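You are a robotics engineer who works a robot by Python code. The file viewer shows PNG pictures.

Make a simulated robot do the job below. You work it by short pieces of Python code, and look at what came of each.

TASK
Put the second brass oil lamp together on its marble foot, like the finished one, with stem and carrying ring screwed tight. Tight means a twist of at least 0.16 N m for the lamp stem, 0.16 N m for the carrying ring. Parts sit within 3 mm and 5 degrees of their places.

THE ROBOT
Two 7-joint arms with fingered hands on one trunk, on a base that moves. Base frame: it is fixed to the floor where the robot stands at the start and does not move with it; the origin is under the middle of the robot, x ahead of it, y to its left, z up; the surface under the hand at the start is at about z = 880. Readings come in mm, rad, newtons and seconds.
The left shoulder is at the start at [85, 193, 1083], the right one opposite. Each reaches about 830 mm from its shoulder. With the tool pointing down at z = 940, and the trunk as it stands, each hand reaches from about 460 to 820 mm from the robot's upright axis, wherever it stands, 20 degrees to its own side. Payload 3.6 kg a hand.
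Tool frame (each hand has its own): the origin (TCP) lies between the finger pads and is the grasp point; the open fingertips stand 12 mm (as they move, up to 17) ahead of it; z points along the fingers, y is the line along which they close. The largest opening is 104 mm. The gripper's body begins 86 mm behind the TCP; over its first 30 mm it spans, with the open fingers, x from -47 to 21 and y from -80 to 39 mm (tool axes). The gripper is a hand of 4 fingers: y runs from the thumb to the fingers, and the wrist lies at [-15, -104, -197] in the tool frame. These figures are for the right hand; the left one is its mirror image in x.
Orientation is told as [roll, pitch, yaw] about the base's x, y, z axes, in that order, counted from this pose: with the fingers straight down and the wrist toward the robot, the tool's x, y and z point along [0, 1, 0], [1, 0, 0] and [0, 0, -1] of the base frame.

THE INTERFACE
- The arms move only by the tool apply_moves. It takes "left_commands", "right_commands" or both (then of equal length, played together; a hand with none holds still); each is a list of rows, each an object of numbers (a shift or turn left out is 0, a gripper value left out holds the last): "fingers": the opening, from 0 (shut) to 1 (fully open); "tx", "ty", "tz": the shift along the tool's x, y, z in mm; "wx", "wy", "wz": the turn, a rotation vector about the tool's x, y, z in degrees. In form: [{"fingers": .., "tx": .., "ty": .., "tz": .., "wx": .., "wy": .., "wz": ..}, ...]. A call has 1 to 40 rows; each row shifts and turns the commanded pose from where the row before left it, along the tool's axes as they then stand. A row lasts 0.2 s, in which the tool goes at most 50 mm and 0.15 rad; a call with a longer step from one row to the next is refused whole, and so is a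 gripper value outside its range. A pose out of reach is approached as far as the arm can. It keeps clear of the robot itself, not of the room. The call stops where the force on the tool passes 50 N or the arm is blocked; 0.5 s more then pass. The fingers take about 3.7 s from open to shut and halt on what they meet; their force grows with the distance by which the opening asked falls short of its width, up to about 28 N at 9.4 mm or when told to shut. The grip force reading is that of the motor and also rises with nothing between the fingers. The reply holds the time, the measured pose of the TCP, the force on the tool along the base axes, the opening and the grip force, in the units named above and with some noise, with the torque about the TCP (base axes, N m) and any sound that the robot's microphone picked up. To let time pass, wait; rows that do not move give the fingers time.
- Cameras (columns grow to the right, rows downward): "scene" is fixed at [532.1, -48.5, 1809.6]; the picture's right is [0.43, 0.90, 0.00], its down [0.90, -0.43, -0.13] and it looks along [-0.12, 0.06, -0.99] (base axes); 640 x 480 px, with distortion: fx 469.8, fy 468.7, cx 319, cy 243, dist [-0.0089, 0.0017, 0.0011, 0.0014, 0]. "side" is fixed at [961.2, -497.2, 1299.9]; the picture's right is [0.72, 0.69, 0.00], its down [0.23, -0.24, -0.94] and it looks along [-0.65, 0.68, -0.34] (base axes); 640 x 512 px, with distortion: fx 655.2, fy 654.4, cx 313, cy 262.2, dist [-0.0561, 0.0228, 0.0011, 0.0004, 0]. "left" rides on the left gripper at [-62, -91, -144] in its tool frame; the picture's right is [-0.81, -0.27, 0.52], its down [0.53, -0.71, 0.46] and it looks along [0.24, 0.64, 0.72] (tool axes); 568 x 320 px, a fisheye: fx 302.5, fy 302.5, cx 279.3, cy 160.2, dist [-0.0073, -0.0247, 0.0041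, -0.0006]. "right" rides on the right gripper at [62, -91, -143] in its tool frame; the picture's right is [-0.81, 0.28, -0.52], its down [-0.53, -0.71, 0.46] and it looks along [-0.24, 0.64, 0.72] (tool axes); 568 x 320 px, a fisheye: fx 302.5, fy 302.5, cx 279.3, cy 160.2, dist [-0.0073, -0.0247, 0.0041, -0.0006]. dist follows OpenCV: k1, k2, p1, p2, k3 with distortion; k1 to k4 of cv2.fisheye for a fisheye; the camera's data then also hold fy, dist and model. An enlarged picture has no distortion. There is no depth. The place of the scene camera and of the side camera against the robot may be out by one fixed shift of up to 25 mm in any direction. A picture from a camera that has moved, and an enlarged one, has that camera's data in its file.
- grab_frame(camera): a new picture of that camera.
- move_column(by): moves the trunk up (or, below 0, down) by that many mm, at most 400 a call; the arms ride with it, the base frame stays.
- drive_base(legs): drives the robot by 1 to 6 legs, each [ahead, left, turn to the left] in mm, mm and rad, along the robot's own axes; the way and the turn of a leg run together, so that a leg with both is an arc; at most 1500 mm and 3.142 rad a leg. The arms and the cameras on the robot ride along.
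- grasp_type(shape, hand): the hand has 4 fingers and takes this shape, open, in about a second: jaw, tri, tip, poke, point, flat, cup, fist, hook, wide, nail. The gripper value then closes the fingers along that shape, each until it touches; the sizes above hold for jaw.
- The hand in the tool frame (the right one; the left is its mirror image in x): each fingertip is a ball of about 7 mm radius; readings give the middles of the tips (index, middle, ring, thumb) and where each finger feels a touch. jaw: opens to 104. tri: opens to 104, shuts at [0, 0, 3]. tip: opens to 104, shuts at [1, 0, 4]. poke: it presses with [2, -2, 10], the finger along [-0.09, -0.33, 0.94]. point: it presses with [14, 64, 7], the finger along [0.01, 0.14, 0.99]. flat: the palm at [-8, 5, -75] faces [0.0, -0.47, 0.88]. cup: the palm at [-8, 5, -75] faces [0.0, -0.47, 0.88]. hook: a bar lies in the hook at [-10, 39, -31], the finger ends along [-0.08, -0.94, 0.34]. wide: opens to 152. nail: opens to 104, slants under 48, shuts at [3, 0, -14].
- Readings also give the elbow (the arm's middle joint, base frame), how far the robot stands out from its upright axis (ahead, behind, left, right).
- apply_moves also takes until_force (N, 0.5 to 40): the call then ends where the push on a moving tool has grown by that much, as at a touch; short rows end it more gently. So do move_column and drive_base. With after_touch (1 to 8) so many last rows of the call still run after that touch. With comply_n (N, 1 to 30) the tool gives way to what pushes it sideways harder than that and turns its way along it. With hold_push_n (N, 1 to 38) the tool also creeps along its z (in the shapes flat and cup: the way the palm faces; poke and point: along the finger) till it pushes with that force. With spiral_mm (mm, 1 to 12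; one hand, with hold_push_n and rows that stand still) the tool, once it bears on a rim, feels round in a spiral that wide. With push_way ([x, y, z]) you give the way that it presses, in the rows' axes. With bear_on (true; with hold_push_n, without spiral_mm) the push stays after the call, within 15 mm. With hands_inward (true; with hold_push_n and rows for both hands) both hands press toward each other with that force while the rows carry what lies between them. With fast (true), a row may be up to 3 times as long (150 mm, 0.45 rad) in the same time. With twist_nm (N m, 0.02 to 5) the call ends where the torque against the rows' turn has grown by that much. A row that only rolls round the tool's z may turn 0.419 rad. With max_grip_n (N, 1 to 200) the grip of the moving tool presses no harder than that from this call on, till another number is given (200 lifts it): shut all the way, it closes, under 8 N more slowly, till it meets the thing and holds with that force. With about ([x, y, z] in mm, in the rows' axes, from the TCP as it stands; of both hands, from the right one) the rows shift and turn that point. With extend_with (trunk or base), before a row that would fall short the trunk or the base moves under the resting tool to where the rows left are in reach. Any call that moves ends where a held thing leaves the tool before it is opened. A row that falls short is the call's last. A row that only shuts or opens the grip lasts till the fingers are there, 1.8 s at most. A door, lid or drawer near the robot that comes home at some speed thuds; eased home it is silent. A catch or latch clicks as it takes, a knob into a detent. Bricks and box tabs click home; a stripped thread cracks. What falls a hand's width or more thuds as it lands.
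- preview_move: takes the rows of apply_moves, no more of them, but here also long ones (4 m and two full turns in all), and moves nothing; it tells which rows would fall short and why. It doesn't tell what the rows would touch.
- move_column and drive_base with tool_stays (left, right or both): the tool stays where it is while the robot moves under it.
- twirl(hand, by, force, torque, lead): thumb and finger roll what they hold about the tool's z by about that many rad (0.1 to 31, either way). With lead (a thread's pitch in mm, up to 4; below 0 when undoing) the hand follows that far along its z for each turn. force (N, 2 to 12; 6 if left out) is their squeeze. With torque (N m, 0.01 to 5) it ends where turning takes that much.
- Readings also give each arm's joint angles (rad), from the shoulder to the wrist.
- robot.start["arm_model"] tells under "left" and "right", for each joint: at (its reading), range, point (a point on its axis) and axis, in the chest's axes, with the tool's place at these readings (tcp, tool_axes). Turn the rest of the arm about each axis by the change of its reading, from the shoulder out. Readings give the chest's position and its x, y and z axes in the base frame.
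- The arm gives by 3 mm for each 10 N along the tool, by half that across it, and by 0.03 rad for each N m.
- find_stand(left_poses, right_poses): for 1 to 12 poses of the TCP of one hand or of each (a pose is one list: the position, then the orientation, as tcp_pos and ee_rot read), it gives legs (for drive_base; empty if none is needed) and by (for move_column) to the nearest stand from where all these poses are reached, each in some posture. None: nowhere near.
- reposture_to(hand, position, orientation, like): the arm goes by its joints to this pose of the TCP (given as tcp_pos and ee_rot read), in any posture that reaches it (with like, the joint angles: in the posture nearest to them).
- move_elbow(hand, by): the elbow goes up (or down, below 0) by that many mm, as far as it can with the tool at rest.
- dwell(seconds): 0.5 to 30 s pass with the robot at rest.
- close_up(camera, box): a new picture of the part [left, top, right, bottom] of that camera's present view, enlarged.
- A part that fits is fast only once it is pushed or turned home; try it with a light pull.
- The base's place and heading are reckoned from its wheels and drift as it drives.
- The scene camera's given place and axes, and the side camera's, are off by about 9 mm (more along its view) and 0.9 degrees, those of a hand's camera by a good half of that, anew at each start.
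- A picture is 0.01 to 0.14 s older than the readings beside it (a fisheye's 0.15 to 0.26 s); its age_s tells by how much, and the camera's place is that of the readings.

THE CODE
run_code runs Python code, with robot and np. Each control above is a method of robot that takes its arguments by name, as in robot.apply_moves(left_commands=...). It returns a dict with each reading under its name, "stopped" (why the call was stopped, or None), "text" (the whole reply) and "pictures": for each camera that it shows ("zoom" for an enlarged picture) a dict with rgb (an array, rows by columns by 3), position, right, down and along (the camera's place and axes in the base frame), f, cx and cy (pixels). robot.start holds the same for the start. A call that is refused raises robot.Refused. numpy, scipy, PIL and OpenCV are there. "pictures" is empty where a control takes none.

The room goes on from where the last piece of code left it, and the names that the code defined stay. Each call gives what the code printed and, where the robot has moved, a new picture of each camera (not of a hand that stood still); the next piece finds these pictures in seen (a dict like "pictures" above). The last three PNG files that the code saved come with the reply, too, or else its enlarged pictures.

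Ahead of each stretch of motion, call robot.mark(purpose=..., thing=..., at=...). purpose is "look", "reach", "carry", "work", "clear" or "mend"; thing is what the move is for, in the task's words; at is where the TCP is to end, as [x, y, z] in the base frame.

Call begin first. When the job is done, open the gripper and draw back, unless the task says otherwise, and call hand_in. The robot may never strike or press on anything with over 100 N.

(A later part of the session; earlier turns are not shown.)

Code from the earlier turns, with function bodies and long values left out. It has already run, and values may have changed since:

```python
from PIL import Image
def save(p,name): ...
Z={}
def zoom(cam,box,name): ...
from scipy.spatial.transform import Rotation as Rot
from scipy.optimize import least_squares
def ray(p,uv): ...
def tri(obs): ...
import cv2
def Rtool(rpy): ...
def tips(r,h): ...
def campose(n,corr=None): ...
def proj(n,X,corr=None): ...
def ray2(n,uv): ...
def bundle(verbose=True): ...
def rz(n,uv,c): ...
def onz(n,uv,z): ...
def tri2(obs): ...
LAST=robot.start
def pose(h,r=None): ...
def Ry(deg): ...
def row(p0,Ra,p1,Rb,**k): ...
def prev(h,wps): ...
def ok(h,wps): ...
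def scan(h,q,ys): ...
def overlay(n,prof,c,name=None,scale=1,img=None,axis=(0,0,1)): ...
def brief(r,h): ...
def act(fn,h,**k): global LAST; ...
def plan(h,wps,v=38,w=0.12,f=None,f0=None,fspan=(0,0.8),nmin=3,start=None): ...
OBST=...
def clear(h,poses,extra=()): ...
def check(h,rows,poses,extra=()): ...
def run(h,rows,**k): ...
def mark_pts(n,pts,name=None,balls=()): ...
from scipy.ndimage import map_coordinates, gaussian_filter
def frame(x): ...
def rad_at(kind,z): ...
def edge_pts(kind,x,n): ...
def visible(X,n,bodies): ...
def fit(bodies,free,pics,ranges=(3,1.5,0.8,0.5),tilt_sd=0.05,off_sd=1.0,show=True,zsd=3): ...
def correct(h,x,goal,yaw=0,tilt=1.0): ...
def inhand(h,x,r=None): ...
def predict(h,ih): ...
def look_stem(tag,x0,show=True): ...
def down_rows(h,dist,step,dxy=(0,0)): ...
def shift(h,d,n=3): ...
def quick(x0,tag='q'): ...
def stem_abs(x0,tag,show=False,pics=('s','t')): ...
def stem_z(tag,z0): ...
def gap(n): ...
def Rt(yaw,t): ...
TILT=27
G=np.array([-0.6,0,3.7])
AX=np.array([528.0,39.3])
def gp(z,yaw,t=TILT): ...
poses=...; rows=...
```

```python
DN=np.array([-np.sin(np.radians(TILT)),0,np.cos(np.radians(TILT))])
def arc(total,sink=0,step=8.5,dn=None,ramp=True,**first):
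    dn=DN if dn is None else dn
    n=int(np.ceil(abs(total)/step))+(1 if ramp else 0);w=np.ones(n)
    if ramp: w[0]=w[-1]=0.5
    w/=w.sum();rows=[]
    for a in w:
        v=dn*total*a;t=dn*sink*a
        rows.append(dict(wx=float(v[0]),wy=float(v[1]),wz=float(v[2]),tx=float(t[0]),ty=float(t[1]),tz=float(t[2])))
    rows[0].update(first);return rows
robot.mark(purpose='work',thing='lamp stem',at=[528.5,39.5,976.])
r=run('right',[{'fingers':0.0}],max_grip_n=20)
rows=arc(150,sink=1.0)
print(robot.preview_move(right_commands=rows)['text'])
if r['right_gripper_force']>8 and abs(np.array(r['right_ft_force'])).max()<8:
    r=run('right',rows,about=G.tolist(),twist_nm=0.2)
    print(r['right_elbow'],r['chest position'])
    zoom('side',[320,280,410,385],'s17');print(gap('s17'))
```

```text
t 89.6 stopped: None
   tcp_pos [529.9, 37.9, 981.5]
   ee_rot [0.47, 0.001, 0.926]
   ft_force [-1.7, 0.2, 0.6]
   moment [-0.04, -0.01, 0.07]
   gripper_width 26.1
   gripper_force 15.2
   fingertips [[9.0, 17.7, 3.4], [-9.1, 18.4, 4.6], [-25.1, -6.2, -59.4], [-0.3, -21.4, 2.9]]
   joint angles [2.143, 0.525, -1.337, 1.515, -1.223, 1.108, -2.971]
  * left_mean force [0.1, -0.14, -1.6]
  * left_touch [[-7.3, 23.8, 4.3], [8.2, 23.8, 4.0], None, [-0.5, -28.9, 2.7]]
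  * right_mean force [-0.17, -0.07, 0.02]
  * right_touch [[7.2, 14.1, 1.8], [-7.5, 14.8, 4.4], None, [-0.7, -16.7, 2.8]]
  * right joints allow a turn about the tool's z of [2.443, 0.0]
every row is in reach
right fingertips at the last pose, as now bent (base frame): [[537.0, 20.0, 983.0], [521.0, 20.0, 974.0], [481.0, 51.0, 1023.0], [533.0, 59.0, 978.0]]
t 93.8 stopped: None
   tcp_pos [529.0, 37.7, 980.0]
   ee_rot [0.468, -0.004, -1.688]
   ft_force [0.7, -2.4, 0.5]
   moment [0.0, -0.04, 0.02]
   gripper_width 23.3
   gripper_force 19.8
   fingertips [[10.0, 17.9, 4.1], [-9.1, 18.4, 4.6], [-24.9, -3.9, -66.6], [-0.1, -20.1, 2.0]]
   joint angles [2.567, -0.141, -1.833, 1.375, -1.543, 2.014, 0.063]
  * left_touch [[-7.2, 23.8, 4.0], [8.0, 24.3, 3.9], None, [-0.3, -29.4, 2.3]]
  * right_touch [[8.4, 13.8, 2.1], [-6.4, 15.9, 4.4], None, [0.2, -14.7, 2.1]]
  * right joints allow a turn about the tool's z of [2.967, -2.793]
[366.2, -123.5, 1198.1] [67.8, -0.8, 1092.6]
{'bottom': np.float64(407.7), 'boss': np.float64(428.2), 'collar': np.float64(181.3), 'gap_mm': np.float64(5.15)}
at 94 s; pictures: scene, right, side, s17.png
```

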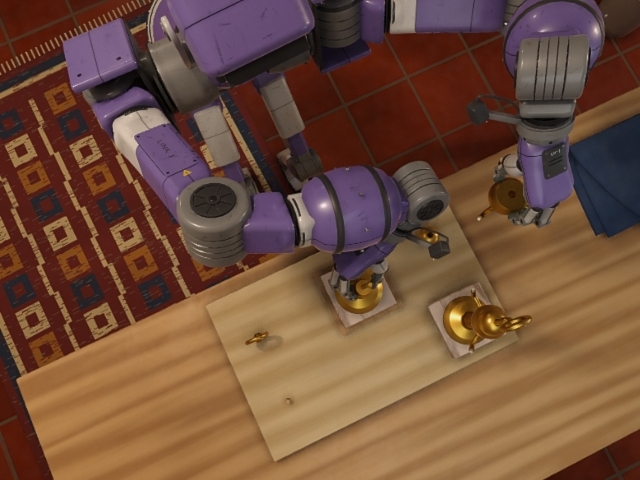

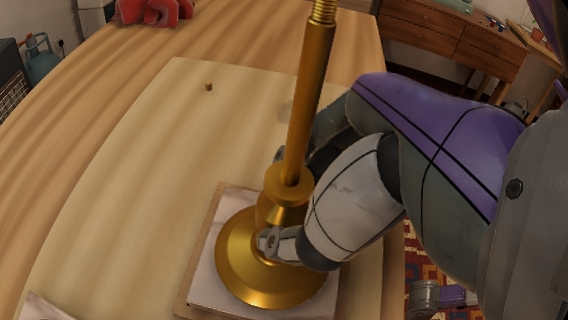

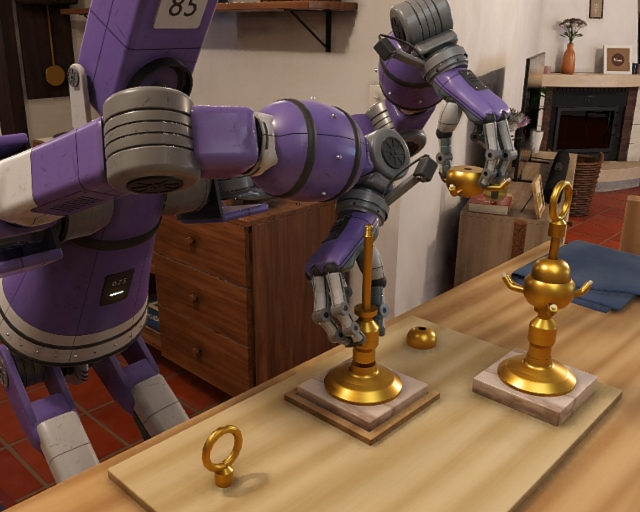

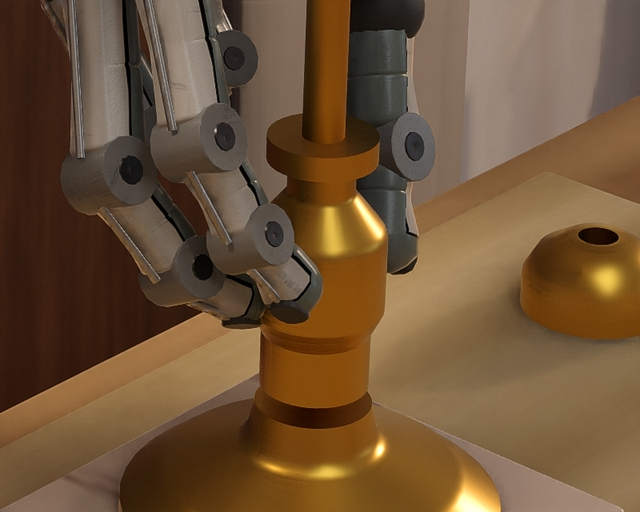

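```python
def quiet(h,rows,**k):
    global LAST
    r=robot.apply_moves(**{h+'_commands':rows},**k);LAST={**LAST,**r};return r
def line(r,h):
    print('t',r['time_s'],r[h+'_tcp_pos'],'yaw',round(np.degrees(r[h+'_ee_rot'][2]),1),'F',r[h+'_ft_force'],'M',r[h+'_moment'],'grip',r[h+'_gripper_force'],r['stopped'])
def stroke(back,total,twist=0.2):
    r=quiet('right',[{'fingers':0.41}]+arc(-back),about=G.tolist());line(r,'right')
    if r['stopped'] or r.get('right_touch'): return r
    r=quiet('right',[{'fingers':0.0}],max_grip_n=24);line(r,'right')
    r=quiet('right',arc(total,sink=total/240),about=G.tolist(),twist_nm=twist);line(r,'right');print('   ',r['right_fingertips'])
    zoom('side',[320,280,410,385],'s18');print('   ',gap('s18'))
    return r
for i in range(4):
    r=stroke(150,150)
    if r['stopped'] or abs(np.array(r['right_ft_force'])).max()>8: break
```

```text
t 99.1 [528.6, 38.5, 981.1] yaw 53.2 F [0.2, 0.3, 0.2] M [-0.02, -0.03, 0.0] grip 0.0 None
t 100.6 [528.5, 38.3, 980.9] yaw 53.2 F [-1.4, -0.9, 0.0] M [-0.03, -0.04, -0.01] grip 24.4 None
t 104.9 [527.8, 38.8, 980.8] yaw -96.7 F [0.3, -1.4, -0.5] M [-0.1, 0.02, 0.0] grip 23.5 None
    [[7.8, 17.6, 4.6], [-8.8, 19.2, 3.9], [-25.0, -3.8, -64.9], [0.3, -20.3, 2.9]]
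    {'bottom': np.float64(409.8), 'boss': np.float64(427.9), 'collar': np.float64(183.5), 'gap_mm': np.float64(4.54)}
t 110.4 [528.9, 38.3, 980.4] yaw 53.5 F [0.7, 0.1, -0.2] M [0.03, -0.02, 0.03] grip 0.1 None
t 112.1 [528.5, 39.0, 981.2] yaw 53.3 F [-0.8, -0.8, -0.4] M [0.01, 0.0, 0.01] grip 22.4 None
t 116.4 [526.6, 38.5, 981.4] yaw -96.8 F [0.4, -1.5, 0.1] M [-0.07, -0.05, 0.02] grip 23.4 None
    [[8.0, 18.3, 3.8], [-8.6, 18.5, 2.1], [-25.2, -3.6, -65.6], [1.1, -19.4, 2.9]]
    {'bottom': np.float64(412.4), 'boss': np.float64(427.9), 'collar': np.float64(182.9), 'gap_mm': np.float64(3.89)}
t 121.7 [529.9, 38.2, 981.3] yaw 53.4 F [-0.1, -0.4, 0.3] M [0.02, 0.04, 0.0] grip 0.0 None
t 123.4 [529.7, 38.1, 981.0] yaw 53.3 F [-0.5, -0.2, 0.3] M [0.0, -0.03, 0.02] grip 15.9 None
t 127.7 [528.3, 38.5, 980.6] yaw -96.6 F [3.0, -1.9, 0.3] M [-0.07, 0.0, 0.02] grip 21.8 None
    [[7.8, 19.2, 3.0], [-9.9, 18.3, 4.3], [-24.6, -3.8, -65.9], [0.7, -20.9, 3.1]]
    {'bottom': np.float64(414.7), 'boss': np.float64(427.9), 'collar': np.float64(180.8), 'gap_mm': np.float64(3.32)}
t 133.2 [530.0, 38.8, 981.7] yaw 53.3 F [0.2, 0.2, -0.7] M [0.0, 0.02, 0.0] grip 0.1 None
t 134.7 [529.8, 39.0, 981.5] yaw 53.3 F [-0.8, 0.0, -0.9] M [0.01, 0.01, 0.04] grip 24.0 None
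t 139.0 [527.1, 38.8, 981.4] yaw -96.9 F [1.5, -3.0, -1.3] M [0.02, 0.01, 0.01] grip 23.9 None
    [[9.1, 17.2, 4.9], [-9.3, 18.4, 3.9], [-25.7, -4.5, -65.2], [-0.8, -21.6, 2.4]]
    {'bottom': np.float64(416.8), 'boss': np.float64(427.5), 'collar': np.float64(159.4), 'gap_mm': np.float64(2.68)}
at 139 s; pictures: scene, right, side, s18.png
```

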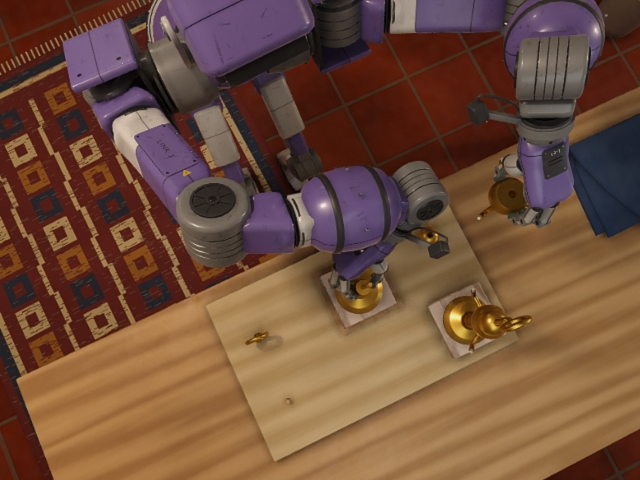

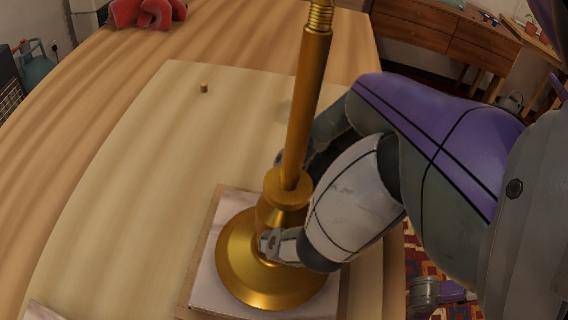

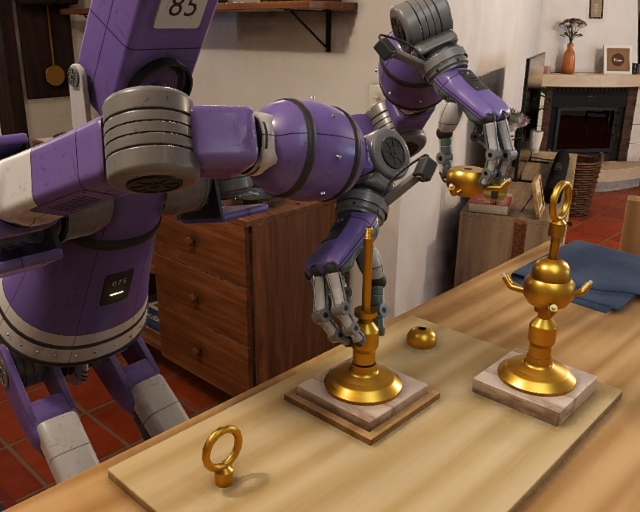

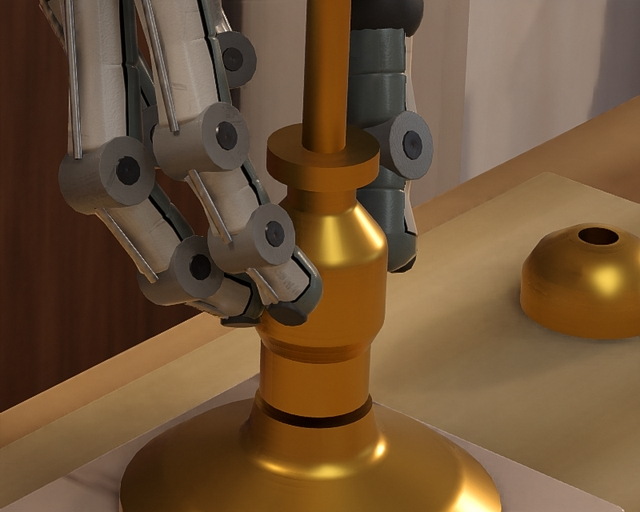

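```python
def stroke(back,total,twist=0.2,drop=0.0,step=8.5):
    r=quiet('right',[{'fingers':0.41}]+arc(-back,sink=drop),about=G.tolist());line(r,'right')
    if r['stopped'] or r.get('right_touch'): return r
    r=quiet('right',[{'fingers':0.0}],max_grip_n=24);line(r,'right')
    r=quiet('right',arc(total,sink=total/240,step=step),about=G.tolist(),twist_nm=twist);line(r,'right');print('   ',r['right_fingertips'])
    zoom('side',[320,280,410,385],'s18');print('   ',gap('s18'))
    return r
for i,d in enumerate((3.5,0.6,0.6)):
    r=stroke(150,150,twist=0.12,drop=d)
    if r['stopped'] or abs(np.array(r['right_ft_force'])).max()>8: break
zoom('side',[345,345,385,380],'s19');
```

```text
t 144.2 [529.7, 38.5, 977.9] yaw 53.2 F [-0.9, 0.4, -0.2] M [0.01, 0.02, -0.02] grip 0.0 None
t 145.9 [528.1, 39.2, 976.8] yaw 53.1 F [-1.4, 0.4, -0.1] M [-0.04, -0.05, 0.02] grip 24.1 None
t 150.2 [528.0, 38.2, 977.2] yaw -97.1 F [1.9, -2.6, -0.2] M [0.02, 0.05, 0.02] grip 23.7 None
    [[8.0, 17.6, 3.7], [-9.3, 18.6, 3.9], [-25.4, -4.3, -66.0], [-1.6, -21.1, 2.6]]
    {'bottom': np.float64(419.0), 'boss': np.float64(427.4), 'collar': np.float64(153.4), 'gap_mm': np.float64(2.11)}
t 155.5 [529.8, 39.1, 976.5] yaw 53.1 F [0.4, 0.2, -0.2] M [0.0, 0.0, 0.0] grip 0.0 None
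t 157.4 [529.6, 39.4, 976.9] yaw 53.1 F [0.4, 0.5, 1.5] M [-0.01, -0.01, -0.04] grip 16.8 None
t 161.6 [528.1, 38.9, 977.4] yaw -96.9 F [-1.6, -3.3, -0.5] M [-0.03, 0.04, 0.02] grip 24.2 None
    [[7.4, 17.0, 4.4], [-10.3, 17.0, 3.9], [-25.1, -4.2, -66.0], [-0.9, -22.5, 2.3]]
    {'bottom': np.float64(419.9), 'boss': np.float64(425.9), 'collar': np.float64(162.4), 'gap_mm': np.float64(1.51)}
t 166.9 [530.0, 39.4, 977.1] yaw 53.2 F [-0.7, 0.3, 0.1] M [0.01, 0.04, -0.01] grip 0.1 None
t 168.6 [530.0, 39.5, 977.1] yaw 53.1 F [0.0, -0.9, -0.8] M [0.01, -0.03, -0.01] grip 17.2 None
t 172.9 [526.2, 39.5, 977.7] yaw -96.8 F [-1.8, -0.2, 0.0] M [0.0, 0.04, 0.02] grip 18.1 None
    [[8.7, 18.1, 4.3], [-8.3, 19.0, 4.0], [-25.1, -3.9, -66.1], [0.4, -20.8, 3.2]]
    {'bottom': np.float64(423.1), 'boss': np.float64(427.0), 'collar': np.float64(166.1), 'gap_mm': np.float64(0.98)}
at 173 s; pictures: scene, right, side, s18.png, s19.png
```

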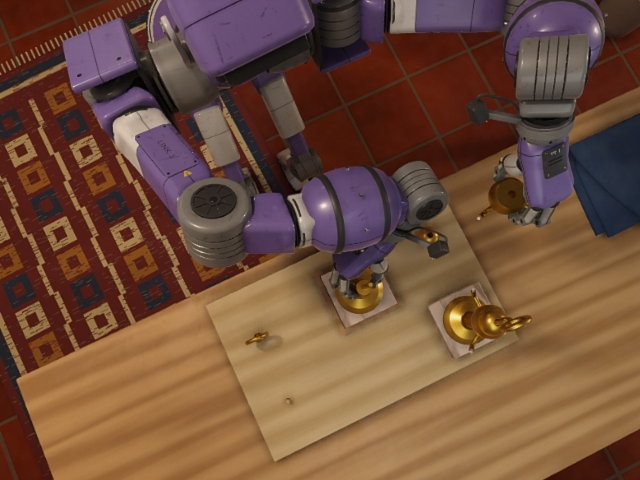

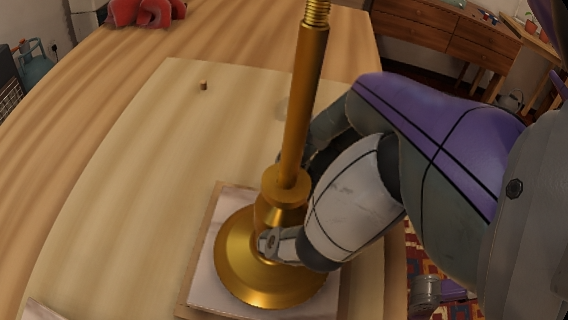

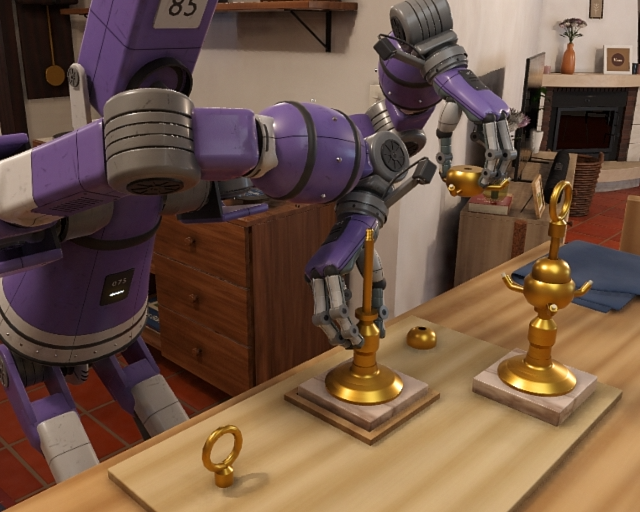

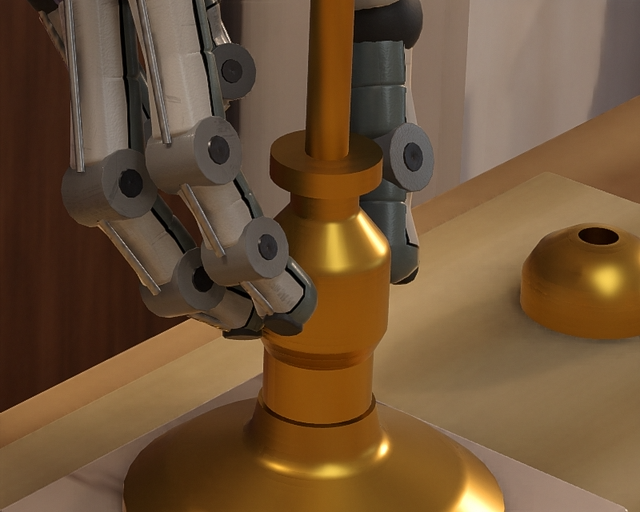

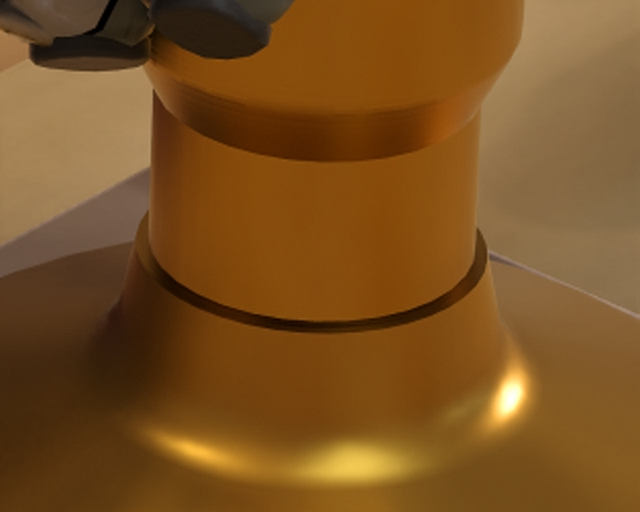

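```python
r=stroke(150,150,twist=0.22,drop=1.0,step=4)
brief(r,'right')
zoom('side',[345,345,385,380],'s19');
```

```text
t 178.2 [528.7, 38.3, 977.3] yaw 53.2 F [0.5, -0.2, 1.3] M [-0.01, 0.0, 0.04] grip 0.1 None
t 179.7 [528.8, 38.9, 976.3] yaw 53.3 F [0.1, 0.7, -0.5] M [-0.01, -0.06, -0.01] grip 20.1 None
t 188.2 [527.6, 38.0, 978.2] yaw -79.2 F [-0.1, -0.5, 0.2] M [-0.04, 0.08, 0.19] grip 23.7 stopped in row 35 (right hand): the torque grew by the amount asked; the commanded pose is now the measured one
    [[9.0, 18.4, 3.7], [-9.5, 20.2, 3.5], [-24.9, -4.3, -64.9], [-1.8, -19.7, 1.9]]
    {'bottom': np.float64(425.1), 'boss': np.float64(427.5), 'collar': np.float64(168.2), 'gap_mm': np.float64(0.62)}
t 188.2 stopped: stopped in row 35 (right hand): the torque grew by the amount asked; the commanded pose is now the measured one
   tcp_pos [527.6, 38.0, 978.2]
   ee_rot [0.467, -0.002, -1.383]
   ft_force [-0.1, -0.5, 0.2]
   moment [-0.04, 0.08, 0.19]
   gripper_width 21.8
   gripper_force 23.7
   fingertips [[9.0, 18.4, 3.7], [-9.5, 20.2, 3.5], [-24.9, -4.3, -64.9], [-1.8, -19.7, 1.9]]
   joint angles [2.585, -0.021, -1.81, 1.618, -1.681, 1.897, -0.091]
  * left_touch [[-6.4, 24.7, 3.9], [9.0, 24.1, 3.2], None, [1.5, -28.9, 3.3]]
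  * right_touch [[6.9, 14.5, 3.4], [-7.0, 15.8, 5.6], None, [-1.7, -15.4, 1.7]]
  * right joints allow a turn about the tool's z of [3.316, -2.618]
  * stopped in row 35 (right hand) the torque grew by the amount asked; the commanded pose is now the measured one
at 188 s; pictures: scene, right, side, s18.png, s19.png
```

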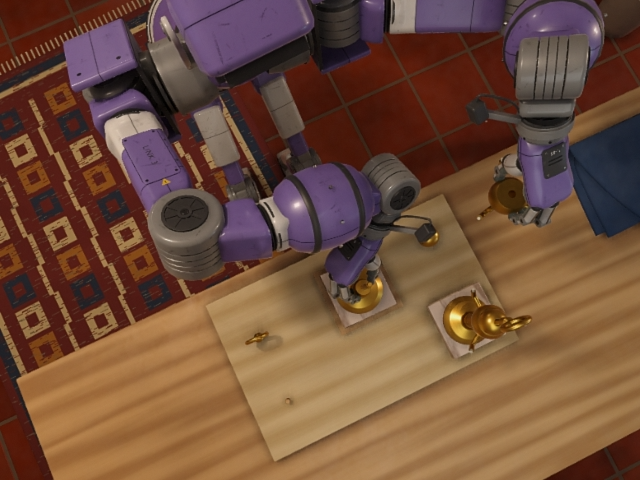

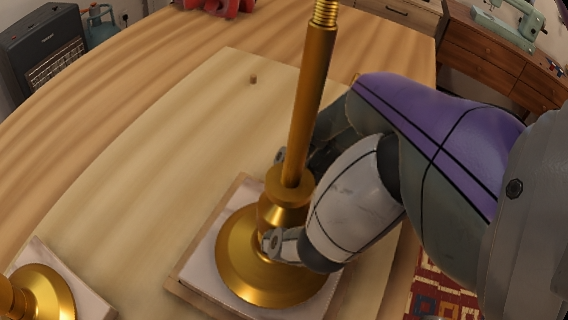

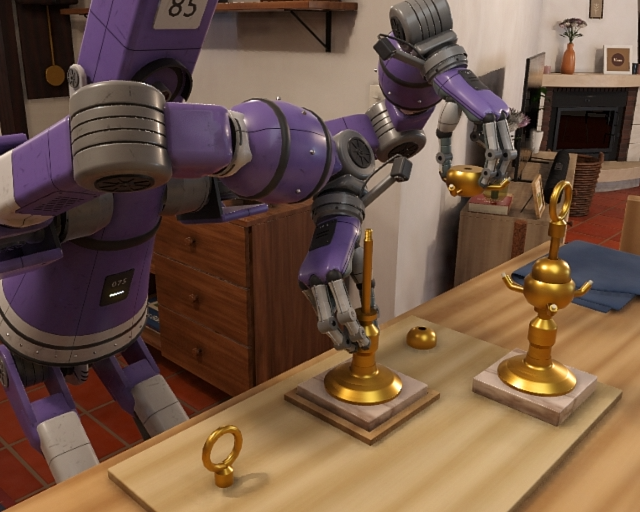

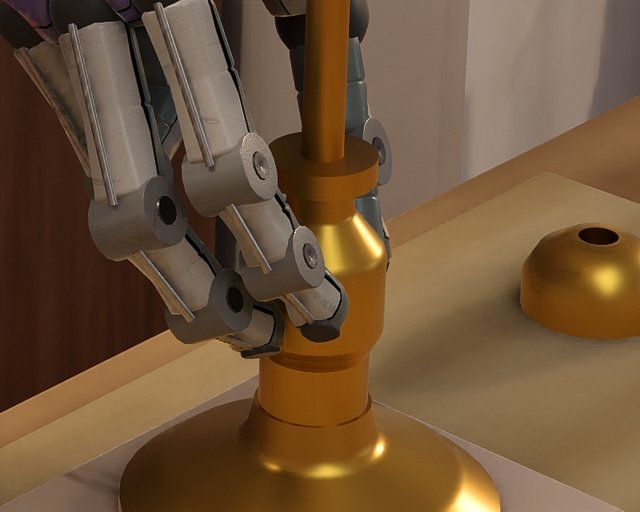

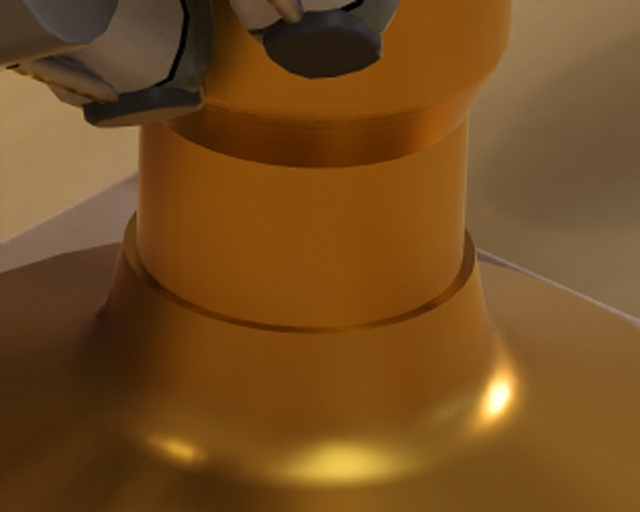

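```python
s,_=ok('left',[((529,39,1150),0),((520,-100,1130),50),((529,-171,990),87),((529,-171,935),87),((529,-171,990),87),((529,-100,1160),70),((529,39,1160),60)]);print('left ring pick',s)
for y0 in(45,60,75):
    s,_=ok('left',[((529,39,1160),0),((529,39,1138),y0)]+[((529,39,1138),y) for y in range(y0-15,-166,-15)]);print('left strokes',y0,s)
s,_=ok('right',[((529,-40,1000),Rt(-85,20)),((529,-171,990),-93),((529,-171,935),-93),((529,-171,990),-90),((529,-100,1160),0),((529,39,1160),50),((529,39,1138),55)]+[((529,39,1138),y) for y in range(40,-136,-15)]);print('right',s)
zoom('scene',[235,315,280,360],'t_ring');
```

```text
left ring pick row 3, 4, 5, 6, 7 (row 3: the arm would meet the other arm; short by 149.0 mm and 0.628 rad; another posture of the arm reaches the last pose; with extend_with the robot looks for a place from which the rows are in reach)
left strokes 45 row 15, 16 (row 15: joint 5, 6 at its end (1 is at the shoulder); short by 0.0 mm and 0.279 rad; no clear posture reaches the last pose from here; it does with the base 71.0 mm ahead and -71.0 to the left and the trunk moved by 150.0; with extend_with the robot looks for a place from which the rows are in reach)
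left strokes 60 row 16, 17 (row 16: joint 5, 6 at its end (1 is at the shoulder); short by 0.0 mm and 0.279 rad; no clear posture reaches the last pose from here; it does with the base 71.0 mm ahead and -71.0 to the left and the trunk moved by 150.0; with extend_with the robot looks for a place from which the rows are in reach)
left strokes 75 row 17, 18 (row 17: joint 5, 6 at its end (1 is at the shoulder); short by 1.0 mm and 0.279 rad; no clear posture reaches the last pose from here; it does with the base 71.0 mm ahead and -71.0 to the left and the trunk moved by 150.0; with extend_with the robot looks for a place from which the rows are in reach)
right row 16, 17, 18, 19 (row 16: joint 1, 6 at its end (1 is at the shoulder); short by 1.0 mm and 0.105 rad; no clear posture reaches the last pose from here; it does with the base 100.0 mm ahead and 0.0 to the left and the trunk moved by 150.0; it does with the tool turned by [0.087, -0.524, 0.0] rad about the base axes; with extend_with the robot looks for a place from which the rows are in reach)
at 188 s; pictures: scene, side, t_ring.png
```

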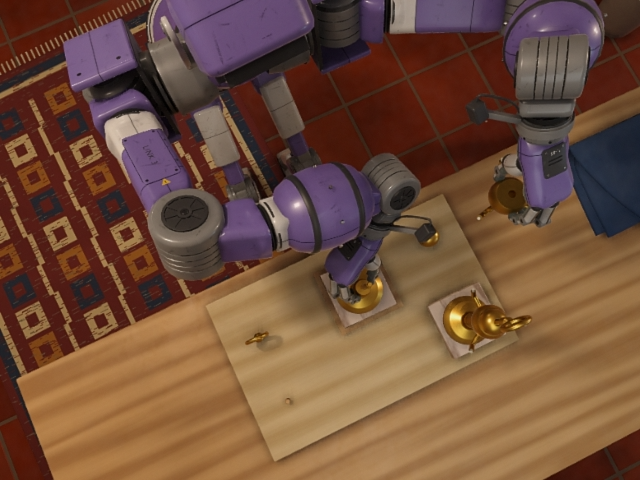

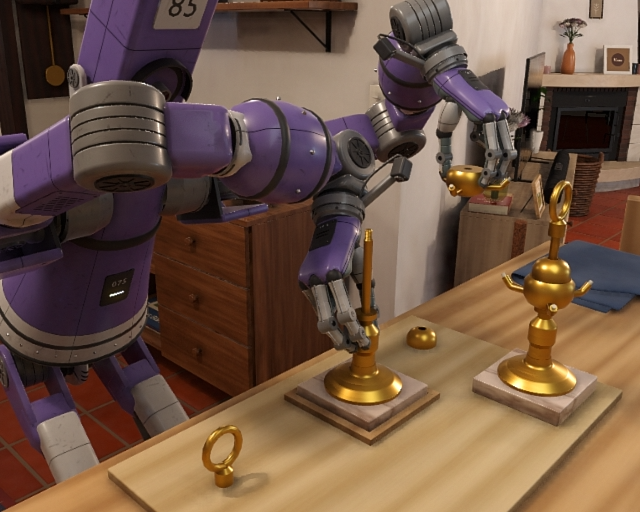

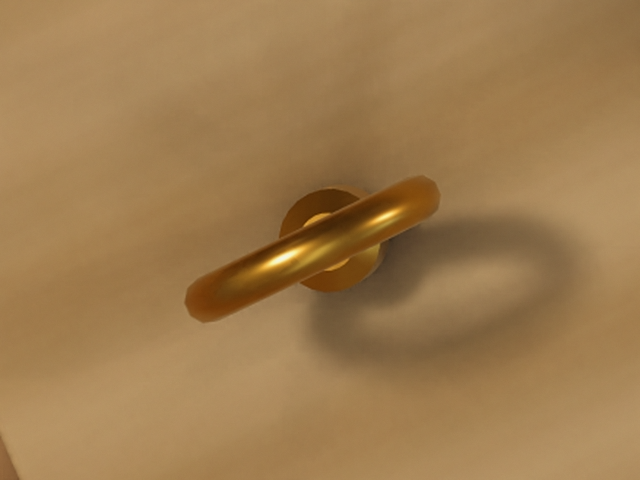

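```python
a=onz('t_ring',(186,309),931.6);b=onz('t_ring',(439,189),931.6);print(a,b,np.linalg.norm(a-b))
RYAW=np.degrees(np.arctan2(*(a-b)[1::-1]));RC=tri2([('s_ring',(303,212)),('t_ring',(312.5,249)),('r_stem',(149.5,464))])[0];print(RYAW,RC)
OBST['stem']=[((528,39.5,z),5) for z in range(1010,1105,6)]+[((528,39.5,z),16) for z in(960,970,980,1000)]
rows,poses=plan('right',[((482,28,986),Rt(-80,27)),((475,-70,995),Rt(-86,22)),((500,-160,992),Rt(RYAW,6)),((RC[0],RC[1],975),RYAW)],v=30)
print([clear('right',[q])['stem'][:2] for q in poses])
if check('right',rows,poses):
    robot.mark(purpose='clear',thing='lamp stem',at=[482.,28.,986.])
    r=run('right',[{'fingers':0.5}])
    robot.mark(purpose='reach',thing='carrying ring',at=[float(RC[0]),float(RC[1]),935.])
    rows,poses=plan('right',[((482,28,986),Rt(-80,27)),((475,-70,995),Rt(-86,22)),((500,-160,992),Rt(RYAW,6)),((RC[0],RC[1],975),RYAW)],v=30)
    cl=[clear('right',[q])['stem'][0] for q in poses[3:]]
    if min(cl)>3:
        r=run('right',rows)
        r=act(robot.grasp_type,'right',shape='tip',hand='right')
        T=tips(LAST,'right')
        zoom('right',[190,130,350,290],'r20');zoom('side',[160,350,300,500],'s20')
        for n in('r20','s20'): mark_pts(n,[RC,a,b,RC+[0,0,23]],balls=T)
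```

```text
[ 529.4 -195.   931.6] [ 529.4 -147.   931.6] 48.0
-90.0 [ 529.5 -171.   931.5]
[(-16.0, 'hand'), (-13.8, 'hand'), (8.3, 'hand'), (14.8, 'hand'), (17.7, 'hand'), (26.2, 'hand'), (46.5, 'hand'), (54.0, 'cam'), (68.1, 'cam'), (78.5, 'wrist'), (70.5, 'wrist'), (65.8, 'wrist'), (64.3, 'wrist')]
13 rows; every row is in reach {'finlamp': (121.5, 'hand', 0), 'stem': (-16.0, 'hand', 0)}
t 189.6 stopped: None
   tcp_pos [527.9, 38.3, 978.4]
   ee_rot [0.468, -0.005, -1.388]
   ft_force [0.8, -0.4, 0.3]
   moment [-0.01, 0.01, 0.02]
   gripper_width 51.1
   gripper_force 0.0
   fingertips [[9.3, 32.7, 3.6], [-9.1, 33.4, 4.0], [-25.2, -7.3, -55.9], [0.2, -34.1, 3.3]]
   joint angles [2.585, -0.024, -1.81, 1.614, -1.679, 1.901, -0.086]
  * left_mean force [0.07, 0.04, -1.63]
  * left_touch [[-6.0, 24.6, 4.4], [9.0, 24.8, 3.8], None, [0.8, -29.1, 3.8]]
  * right_mean force [-0.21, -0.54, -0.27]
  * right joints allow a turn about the tool's z of [3.316, -2.618]
t 192.6 stopped: None
   tcp_pos [528.1, -170.9, 971.1]
   ee_rot [-0.002, 0.0, -1.574]
   ft_force [-0.3, 0.4, 0.7]
   moment [0.02, 0.0, 0.01]
   gripper_width 51.4
   gripper_force 0.0
   fingertips [[9.3, 32.7, 3.6], [-9.1, 33.4, 4.0], [-24.9, -6.9, -53.9], [0.2, -34.1, 3.3]]
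   joint angles [2.649, 0.438, -1.974, 1.618, -1.457, 1.948, -0.553]
  * left_touch [[-5.7, 25.5, 3.9], [9.5, 24.4, 3.8], None, [1.6, -29.2, 3.1]]
  * right joints allow a turn about the tool's z of [3.142, -2.269]
t 193.5 stopped: None
   tcp_pos [528.0, -170.7, 971.3]
   ee_rot [0.0, 0.0, -1.574]
   ft_force [0.0, 0.8, -0.9]
   moment [0.0, -0.02, -0.01]
   gripper_width 91.5
   gripper_force 0.0
   fingertips [[0.1, 57.9, 2.5], [-8.6, -4.8, -43.0], [-24.9, -6.9, -53.9], [-0.1, -59.2, 2.3]]
   joint angles [2.649, 0.438, -1.972, 1.621, -1.459, 1.948, -0.55]
  * left_touch [[-5.4, 25.3, 4.0], [9.7, 23.9, 4.0], None, [0.5, -28.6, 3.1]]
at 194 s; pictures: scene, right, side, r20.png, s20.png
```

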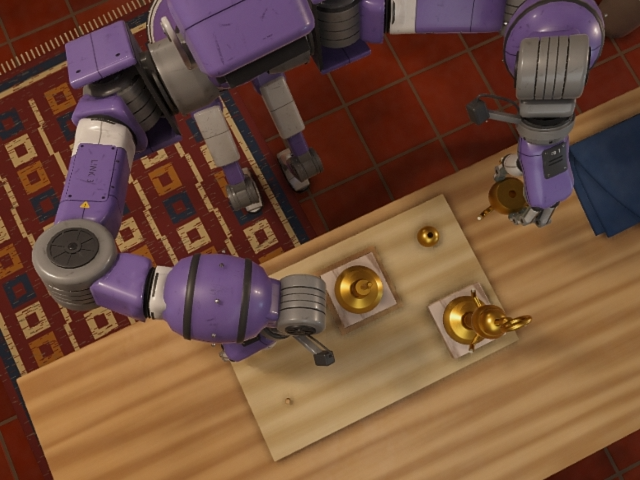

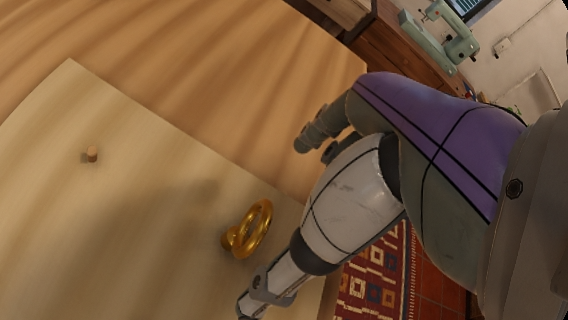

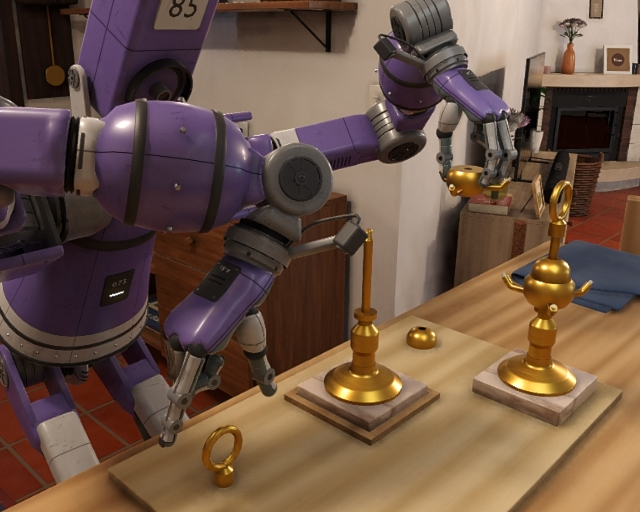

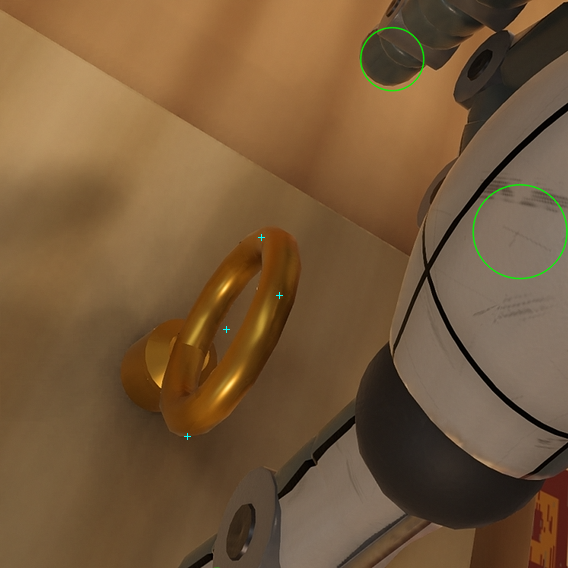

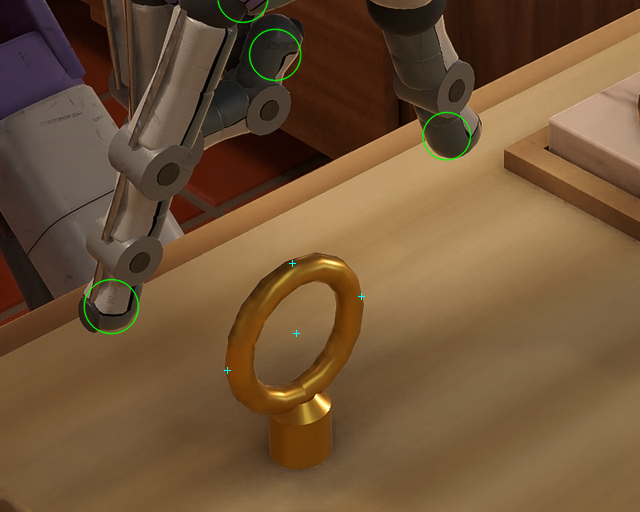

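```python
_edge_pts=edge_pts
def edge_pts(kind,x,n):
    X,T=_edge_pts(kind,x,n)
    if kind!='ring': return X,T
    c,R=frame(x);o,_=campose(n);e=R@np.array([np.cos(x[5]),np.sin(x[5]),0]);a=R[:,2]
    th=np.linspace(-1.2,np.pi+1.2,40)
    C=c+40*a+20*(np.outer(np.cos(th),e)+np.outer(np.sin(th),a));t=-np.outer(np.sin(th),e)+np.outer(np.cos(th),a)
    nn=np.cross(t,C-o);nn/=np.linalg.norm(nn,axis=1)[:,None]
    return np.vstack([X,C+3.9*nn,C-3.9*nn]),np.vstack([T,t,t])
def fit(bodies,free,pics,ranges=(3,1.5,0.8,0.5),tilt_sd=0.05,off_sd=1.0,show=True,zsd=3,xysd=10,verbose=True):
    B={k:np.array(v,float) for k,v in bodies.items()};B0={k:v.copy() for k,v in B.items()}
    IM={n:gaussian_filter(np.sqrt(np.asarray(Z[n]['rgb'],float)),(0.8,0.8,0)) for n in pics}
    sc={n:Z[n]['f']/np.linalg.norm(B[free[0]][:3]-campose(n)[0]) for n in pics}
    osd={n:(off_sd[n[0]] if isinstance(off_sd,dict) else off_sd) for n in pics}
    g_=lambda v,k: v[k] if isinstance(v,dict) else v
    off={n:np.zeros(2) for n in pics};ix=np.r_[0,np.cumsum([len(B[k]) for k in free])]
    for rg in ranges:
        M=[]
        for n in pics:
            H,W=IM[n].shape[:2]
            for k,x in B.items():
                X,T=edge_pts(k,x,n);u=proj(n,X)+off[n];t=proj(n,X+T*.1)+off[n]-u;t/=np.linalg.norm(t,axis=1)[:,None];nr=np.c_[-t[:,1],t[:,0]]
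                v=visible(X,n,B)&(u[:,0]>4)&(u[:,1]>4)&(u[:,0]<W-5)&(u[:,1]<H-5)
                s=np.arange(-rg*sc[n]-1,rg*sc[n]+1.01,0.25);Gm=0
                for dt in(-1.5,0,1.5):
                    U=u[:,None]+nr[:,None]*s[None,:,None]+dt*t[:,None]
                    Gm=Gm+np.stack([map_coordinates(IM[n][...,c],[U[...,1],U[...,0]],order=1,mode='nearest') for c in range(3)],-1)/3
                g=np.linalg.norm(Gm[:,4:]-Gm[:,:-4],axis=2);s2=s[2:-2]
                j=(g*np.exp(-0.5*(s2/(rg*sc[n]+1))**2)).argmax(1);gm=g[np.arange(len(j)),j]
                v&=(gm>0.15)&(j>0)&(j<len(s2)-1)
                M.append((n,k,v,(u+nr*s2[j][:,None])[v],nr[v]))
        def res(y):
            Bb={**B,**{k:y[ix[i]:ix[i+1]] for i,k in enumerate(free)}};oo={n:y[ix[-1]+2*i:ix[-1]+2*i+2] for i,n in enumerate(pics)};r=[]
            for n,k,v,e,nr in M:
                d=((proj(n,edge_pts(k,Bb[k],n)[0][v])+oo[n]-e)*nr).sum(1)/(sc[n]*max(0.15,rg/4))
                r.append(np.sign(d)*np.sqrt(np.log1p(d*d)))
            for n in pics: r.append(oo[n]/sc[n]/osd[n])
            for k in free: r.append((Bb[k]-B0[k])/np.array([g_(xysd,k)]*2+[g_(zsd,k)]+[g_(tilt_sd,k)]*2+[0.3])[:len(B[k])])
            return np.concatenate(r)
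        y=least_squares(res,np.concatenate([B[k] for k in free]+[off[n] for n in pics]),x_scale='jac',max_nfev=40).x
        for i,k in enumerate(free): B[k]=y[ix[i]:ix[i+1]]
        for i,n in enumerate(pics): off[n]=y[ix[-1]+2*i:ix[-1]+2*i+2]
    if verbose:
        for k in free: print('fit',k,B[k][:3].round(2),'deg',np.degrees(B[k][3:]).round(2))
        print('offsets mm',{n:(off[n]/sc[n]).round(2).tolist() for n in pics})
    if show:
        for n in pics:
            im=np.ascontiguousarray(Z[n]['rgb']).astype(np.uint8).copy()
            for k,x in B.items():
                X,T=edge_pts(k,x,n)
                for u in (proj(n,X)+off[n])[visible(X,n,B)]:
                    if abs(u).max()<2000: cv2.circle(im,(int(u[0]*16),int(u[1]*16)),12,(0,255,255),-1,cv2.LINE_AA,4)
            Image.fromarray(im).save(n+'.png')
    return B
XR=fit({'ring':[RC[0],RC[1],891.5,0,0,-np.pi/2]},['ring'],['s_ring','t_ring'],off_sd=0.01,tilt_sd=0.001,show=False)['ring']
def ring_in_tool(h,x):
    p,R=pose(h);c,Rb=frame(x);e=R.T@Rb@np.array([np.cos(x[5]),np.sin(x[5]),0]);e*=np.sign(e[1])
    return (R.T@(c+40*Rb[:,2]-p)).round(2),round(float(np.degrees(np.arctan2(e[0],e[1]))),1)
x=fit({'ring':XR},['ring'],['r20'],off_sd=0.01,tilt_sd=0.001,zsd=0.1,show=False)['ring'];e,_=ring_in_tool('right',x);print(e,_)
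p,R=pose('right');tg=p+R@np.array([e[0]-0.2,e[1],0]);tg[2]=934.8
rows,poses=plan('right',[(tg,None)],v=12,f=0.60)
r=run('right',rows+[{}])
zoom('right',[210,110,370,290],'r21');zoom('side',[170,390,280,500],'s21')
x=fit({'ring':XR},['ring'],['r21'],off_sd=0.01,tilt_sd=0.001,zsd=0.1)['ring'];print(ring_in_tool('right',x),ring_in_tool('right',XR))
mark_pts('s21',[],balls=tips(LAST,'right'));
```

```text
fit ring [ 529.34 -171.16  891.04] deg [ 4.000e-02  7.000e-02 -8.968e+01]
offsets mm {'s_ring': [0.0, -0.0], 't_ring': [-0.0, -0.0]}
fit ring [ 528.9  -172.33  890.99] deg [  0.09   0.11 -89.64]
offsets mm {'r20': [0.0, 0.0]}
[ 0.96  1.55 40.31] 0.5
t 197.5 stopped: None
   tcp_pos [530.1, -170.6, 936.7]
   ee_rot [0.0, 0.0, -1.574]
   ft_force [-0.7, 0.7, -0.1]
   moment [-0.02, -0.02, 0.01]
   gripper_width 62.1
   gripper_force 0.1
   fingertips [[-0.4, 38.4, 3.9], [-8.8, -4.7, -47.3], [-24.9, -6.9, -53.9], [-0.9, -39.6, 3.0]]
   joint angles [2.602, 0.436, -2.014, 1.649, -1.485, 1.883, -0.508]
  * left_touch [[-6.0, 25.1, 4.0], [9.7, 23.8, 3.7], None, [0.7, -28.9, 2.7]]
  * right joints allow a turn about the tool's z of [3.665, -2.269]
fit ring [ 530.57 -171.07  890.91] deg [ 1.200e-01  9.000e-02 -9.058e+01]
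offsets mm {'r21': [-0.0, 0.0]}
(array([0.56, 0.41, 5.79]), -0.4) (array([-0.73,  0.51,  5.66]), 0.5)
at 198 s; pictures: scene, right, side, r21.png, s21.png
```

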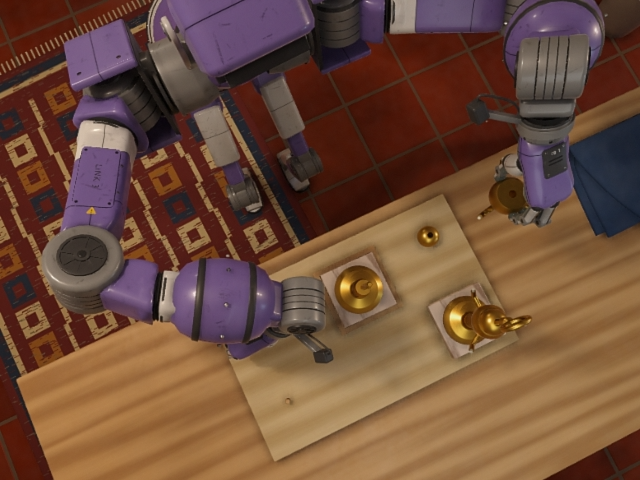

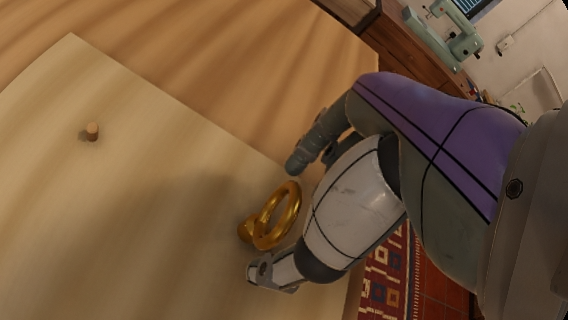

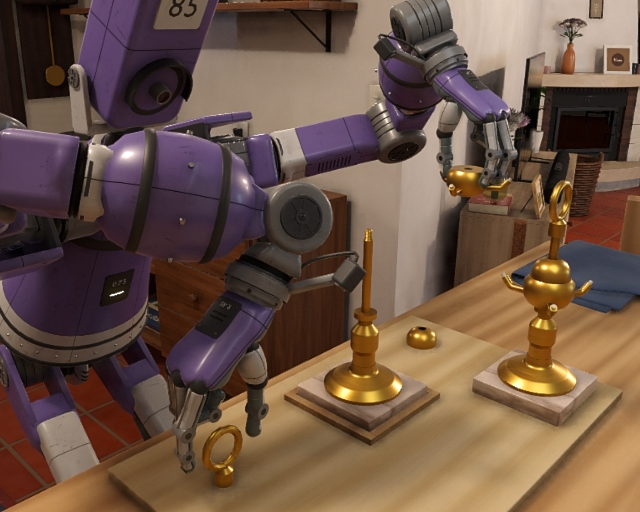

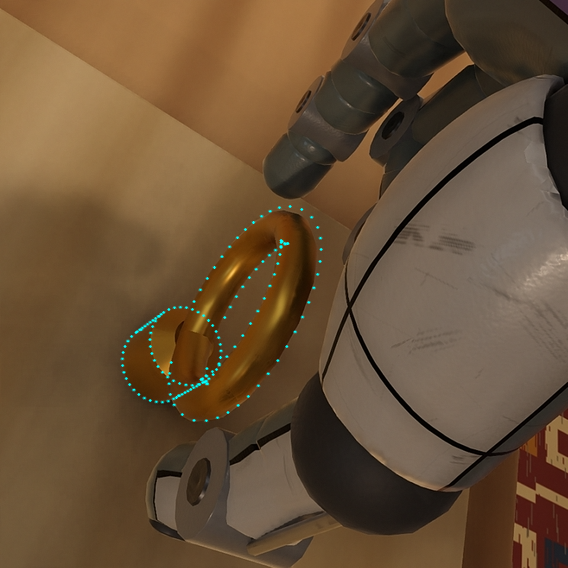

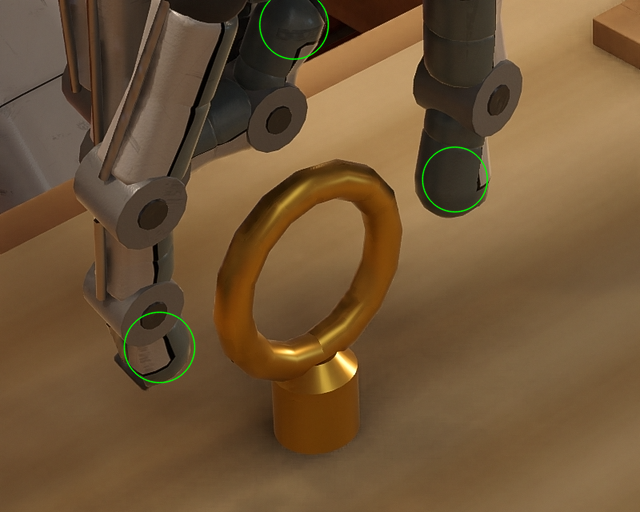

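```python
r=run('right',[{'tx':0.7,'ty':0.3,'tz':1.8,'fingers':0.54},{'fingers':0.0},{}],max_grip_n=14)
zoom('right',[210,110,370,290],'r22');zoom('side',[170,390,280,500],'s22')
x=fit({'ring':XR},['ring'],['s22','r22'],off_sd={'s':0.01,'r':1.5},tilt_sd=0.05,zsd=0.3)['ring'];print(ring_in_tool('right',x))
```

```text
t 199.4 stopped: None
   tcp_pos [530.5, -172.3, 933.7]
   ee_rot [0.0, 0.0, -1.574]
   ft_force [0.9, 0.2, -0.2]
   moment [0.0, -0.04, 0.0]
   gripper_width 41.3
   gripper_force 14.5
   fingertips [[-0.1, 26.6, 4.0], [-9.2, -3.9, -55.2], [-25.4, -7.4, -62.5], [0.2, -30.0, 2.7]]
   joint angles [2.597, 0.436, -2.018, 1.646, -1.491, 1.88, -0.51]
  * left_mean force [-0.19, -0.2, -1.64]
  * left_touch [[-6.9, 25.8, 3.9], [9.6, 23.6, 4.4], None, [0.2, -29.0, 3.3]]
  * right_mean force [0.03, -0.27, -0.24]
  * right_touch [[-0.8, 22.8, 3.0], None, None, [-1.4, -25.1, 2.3]]
  * right joints allow a turn about the tool's z of [3.665, -2.269]
fit ring [ 526.56 -170.07  890.05] deg [  0.5    1.22 -91.  ]
offsets mm {'s22': [0.0, 0.0], 'r22': [-1.02, -3.9]}
(array([-3.6 , -3.08,  3.66]), -0.8)
at 199 s; pictures: scene, right, side, s22.png, r22.png
```

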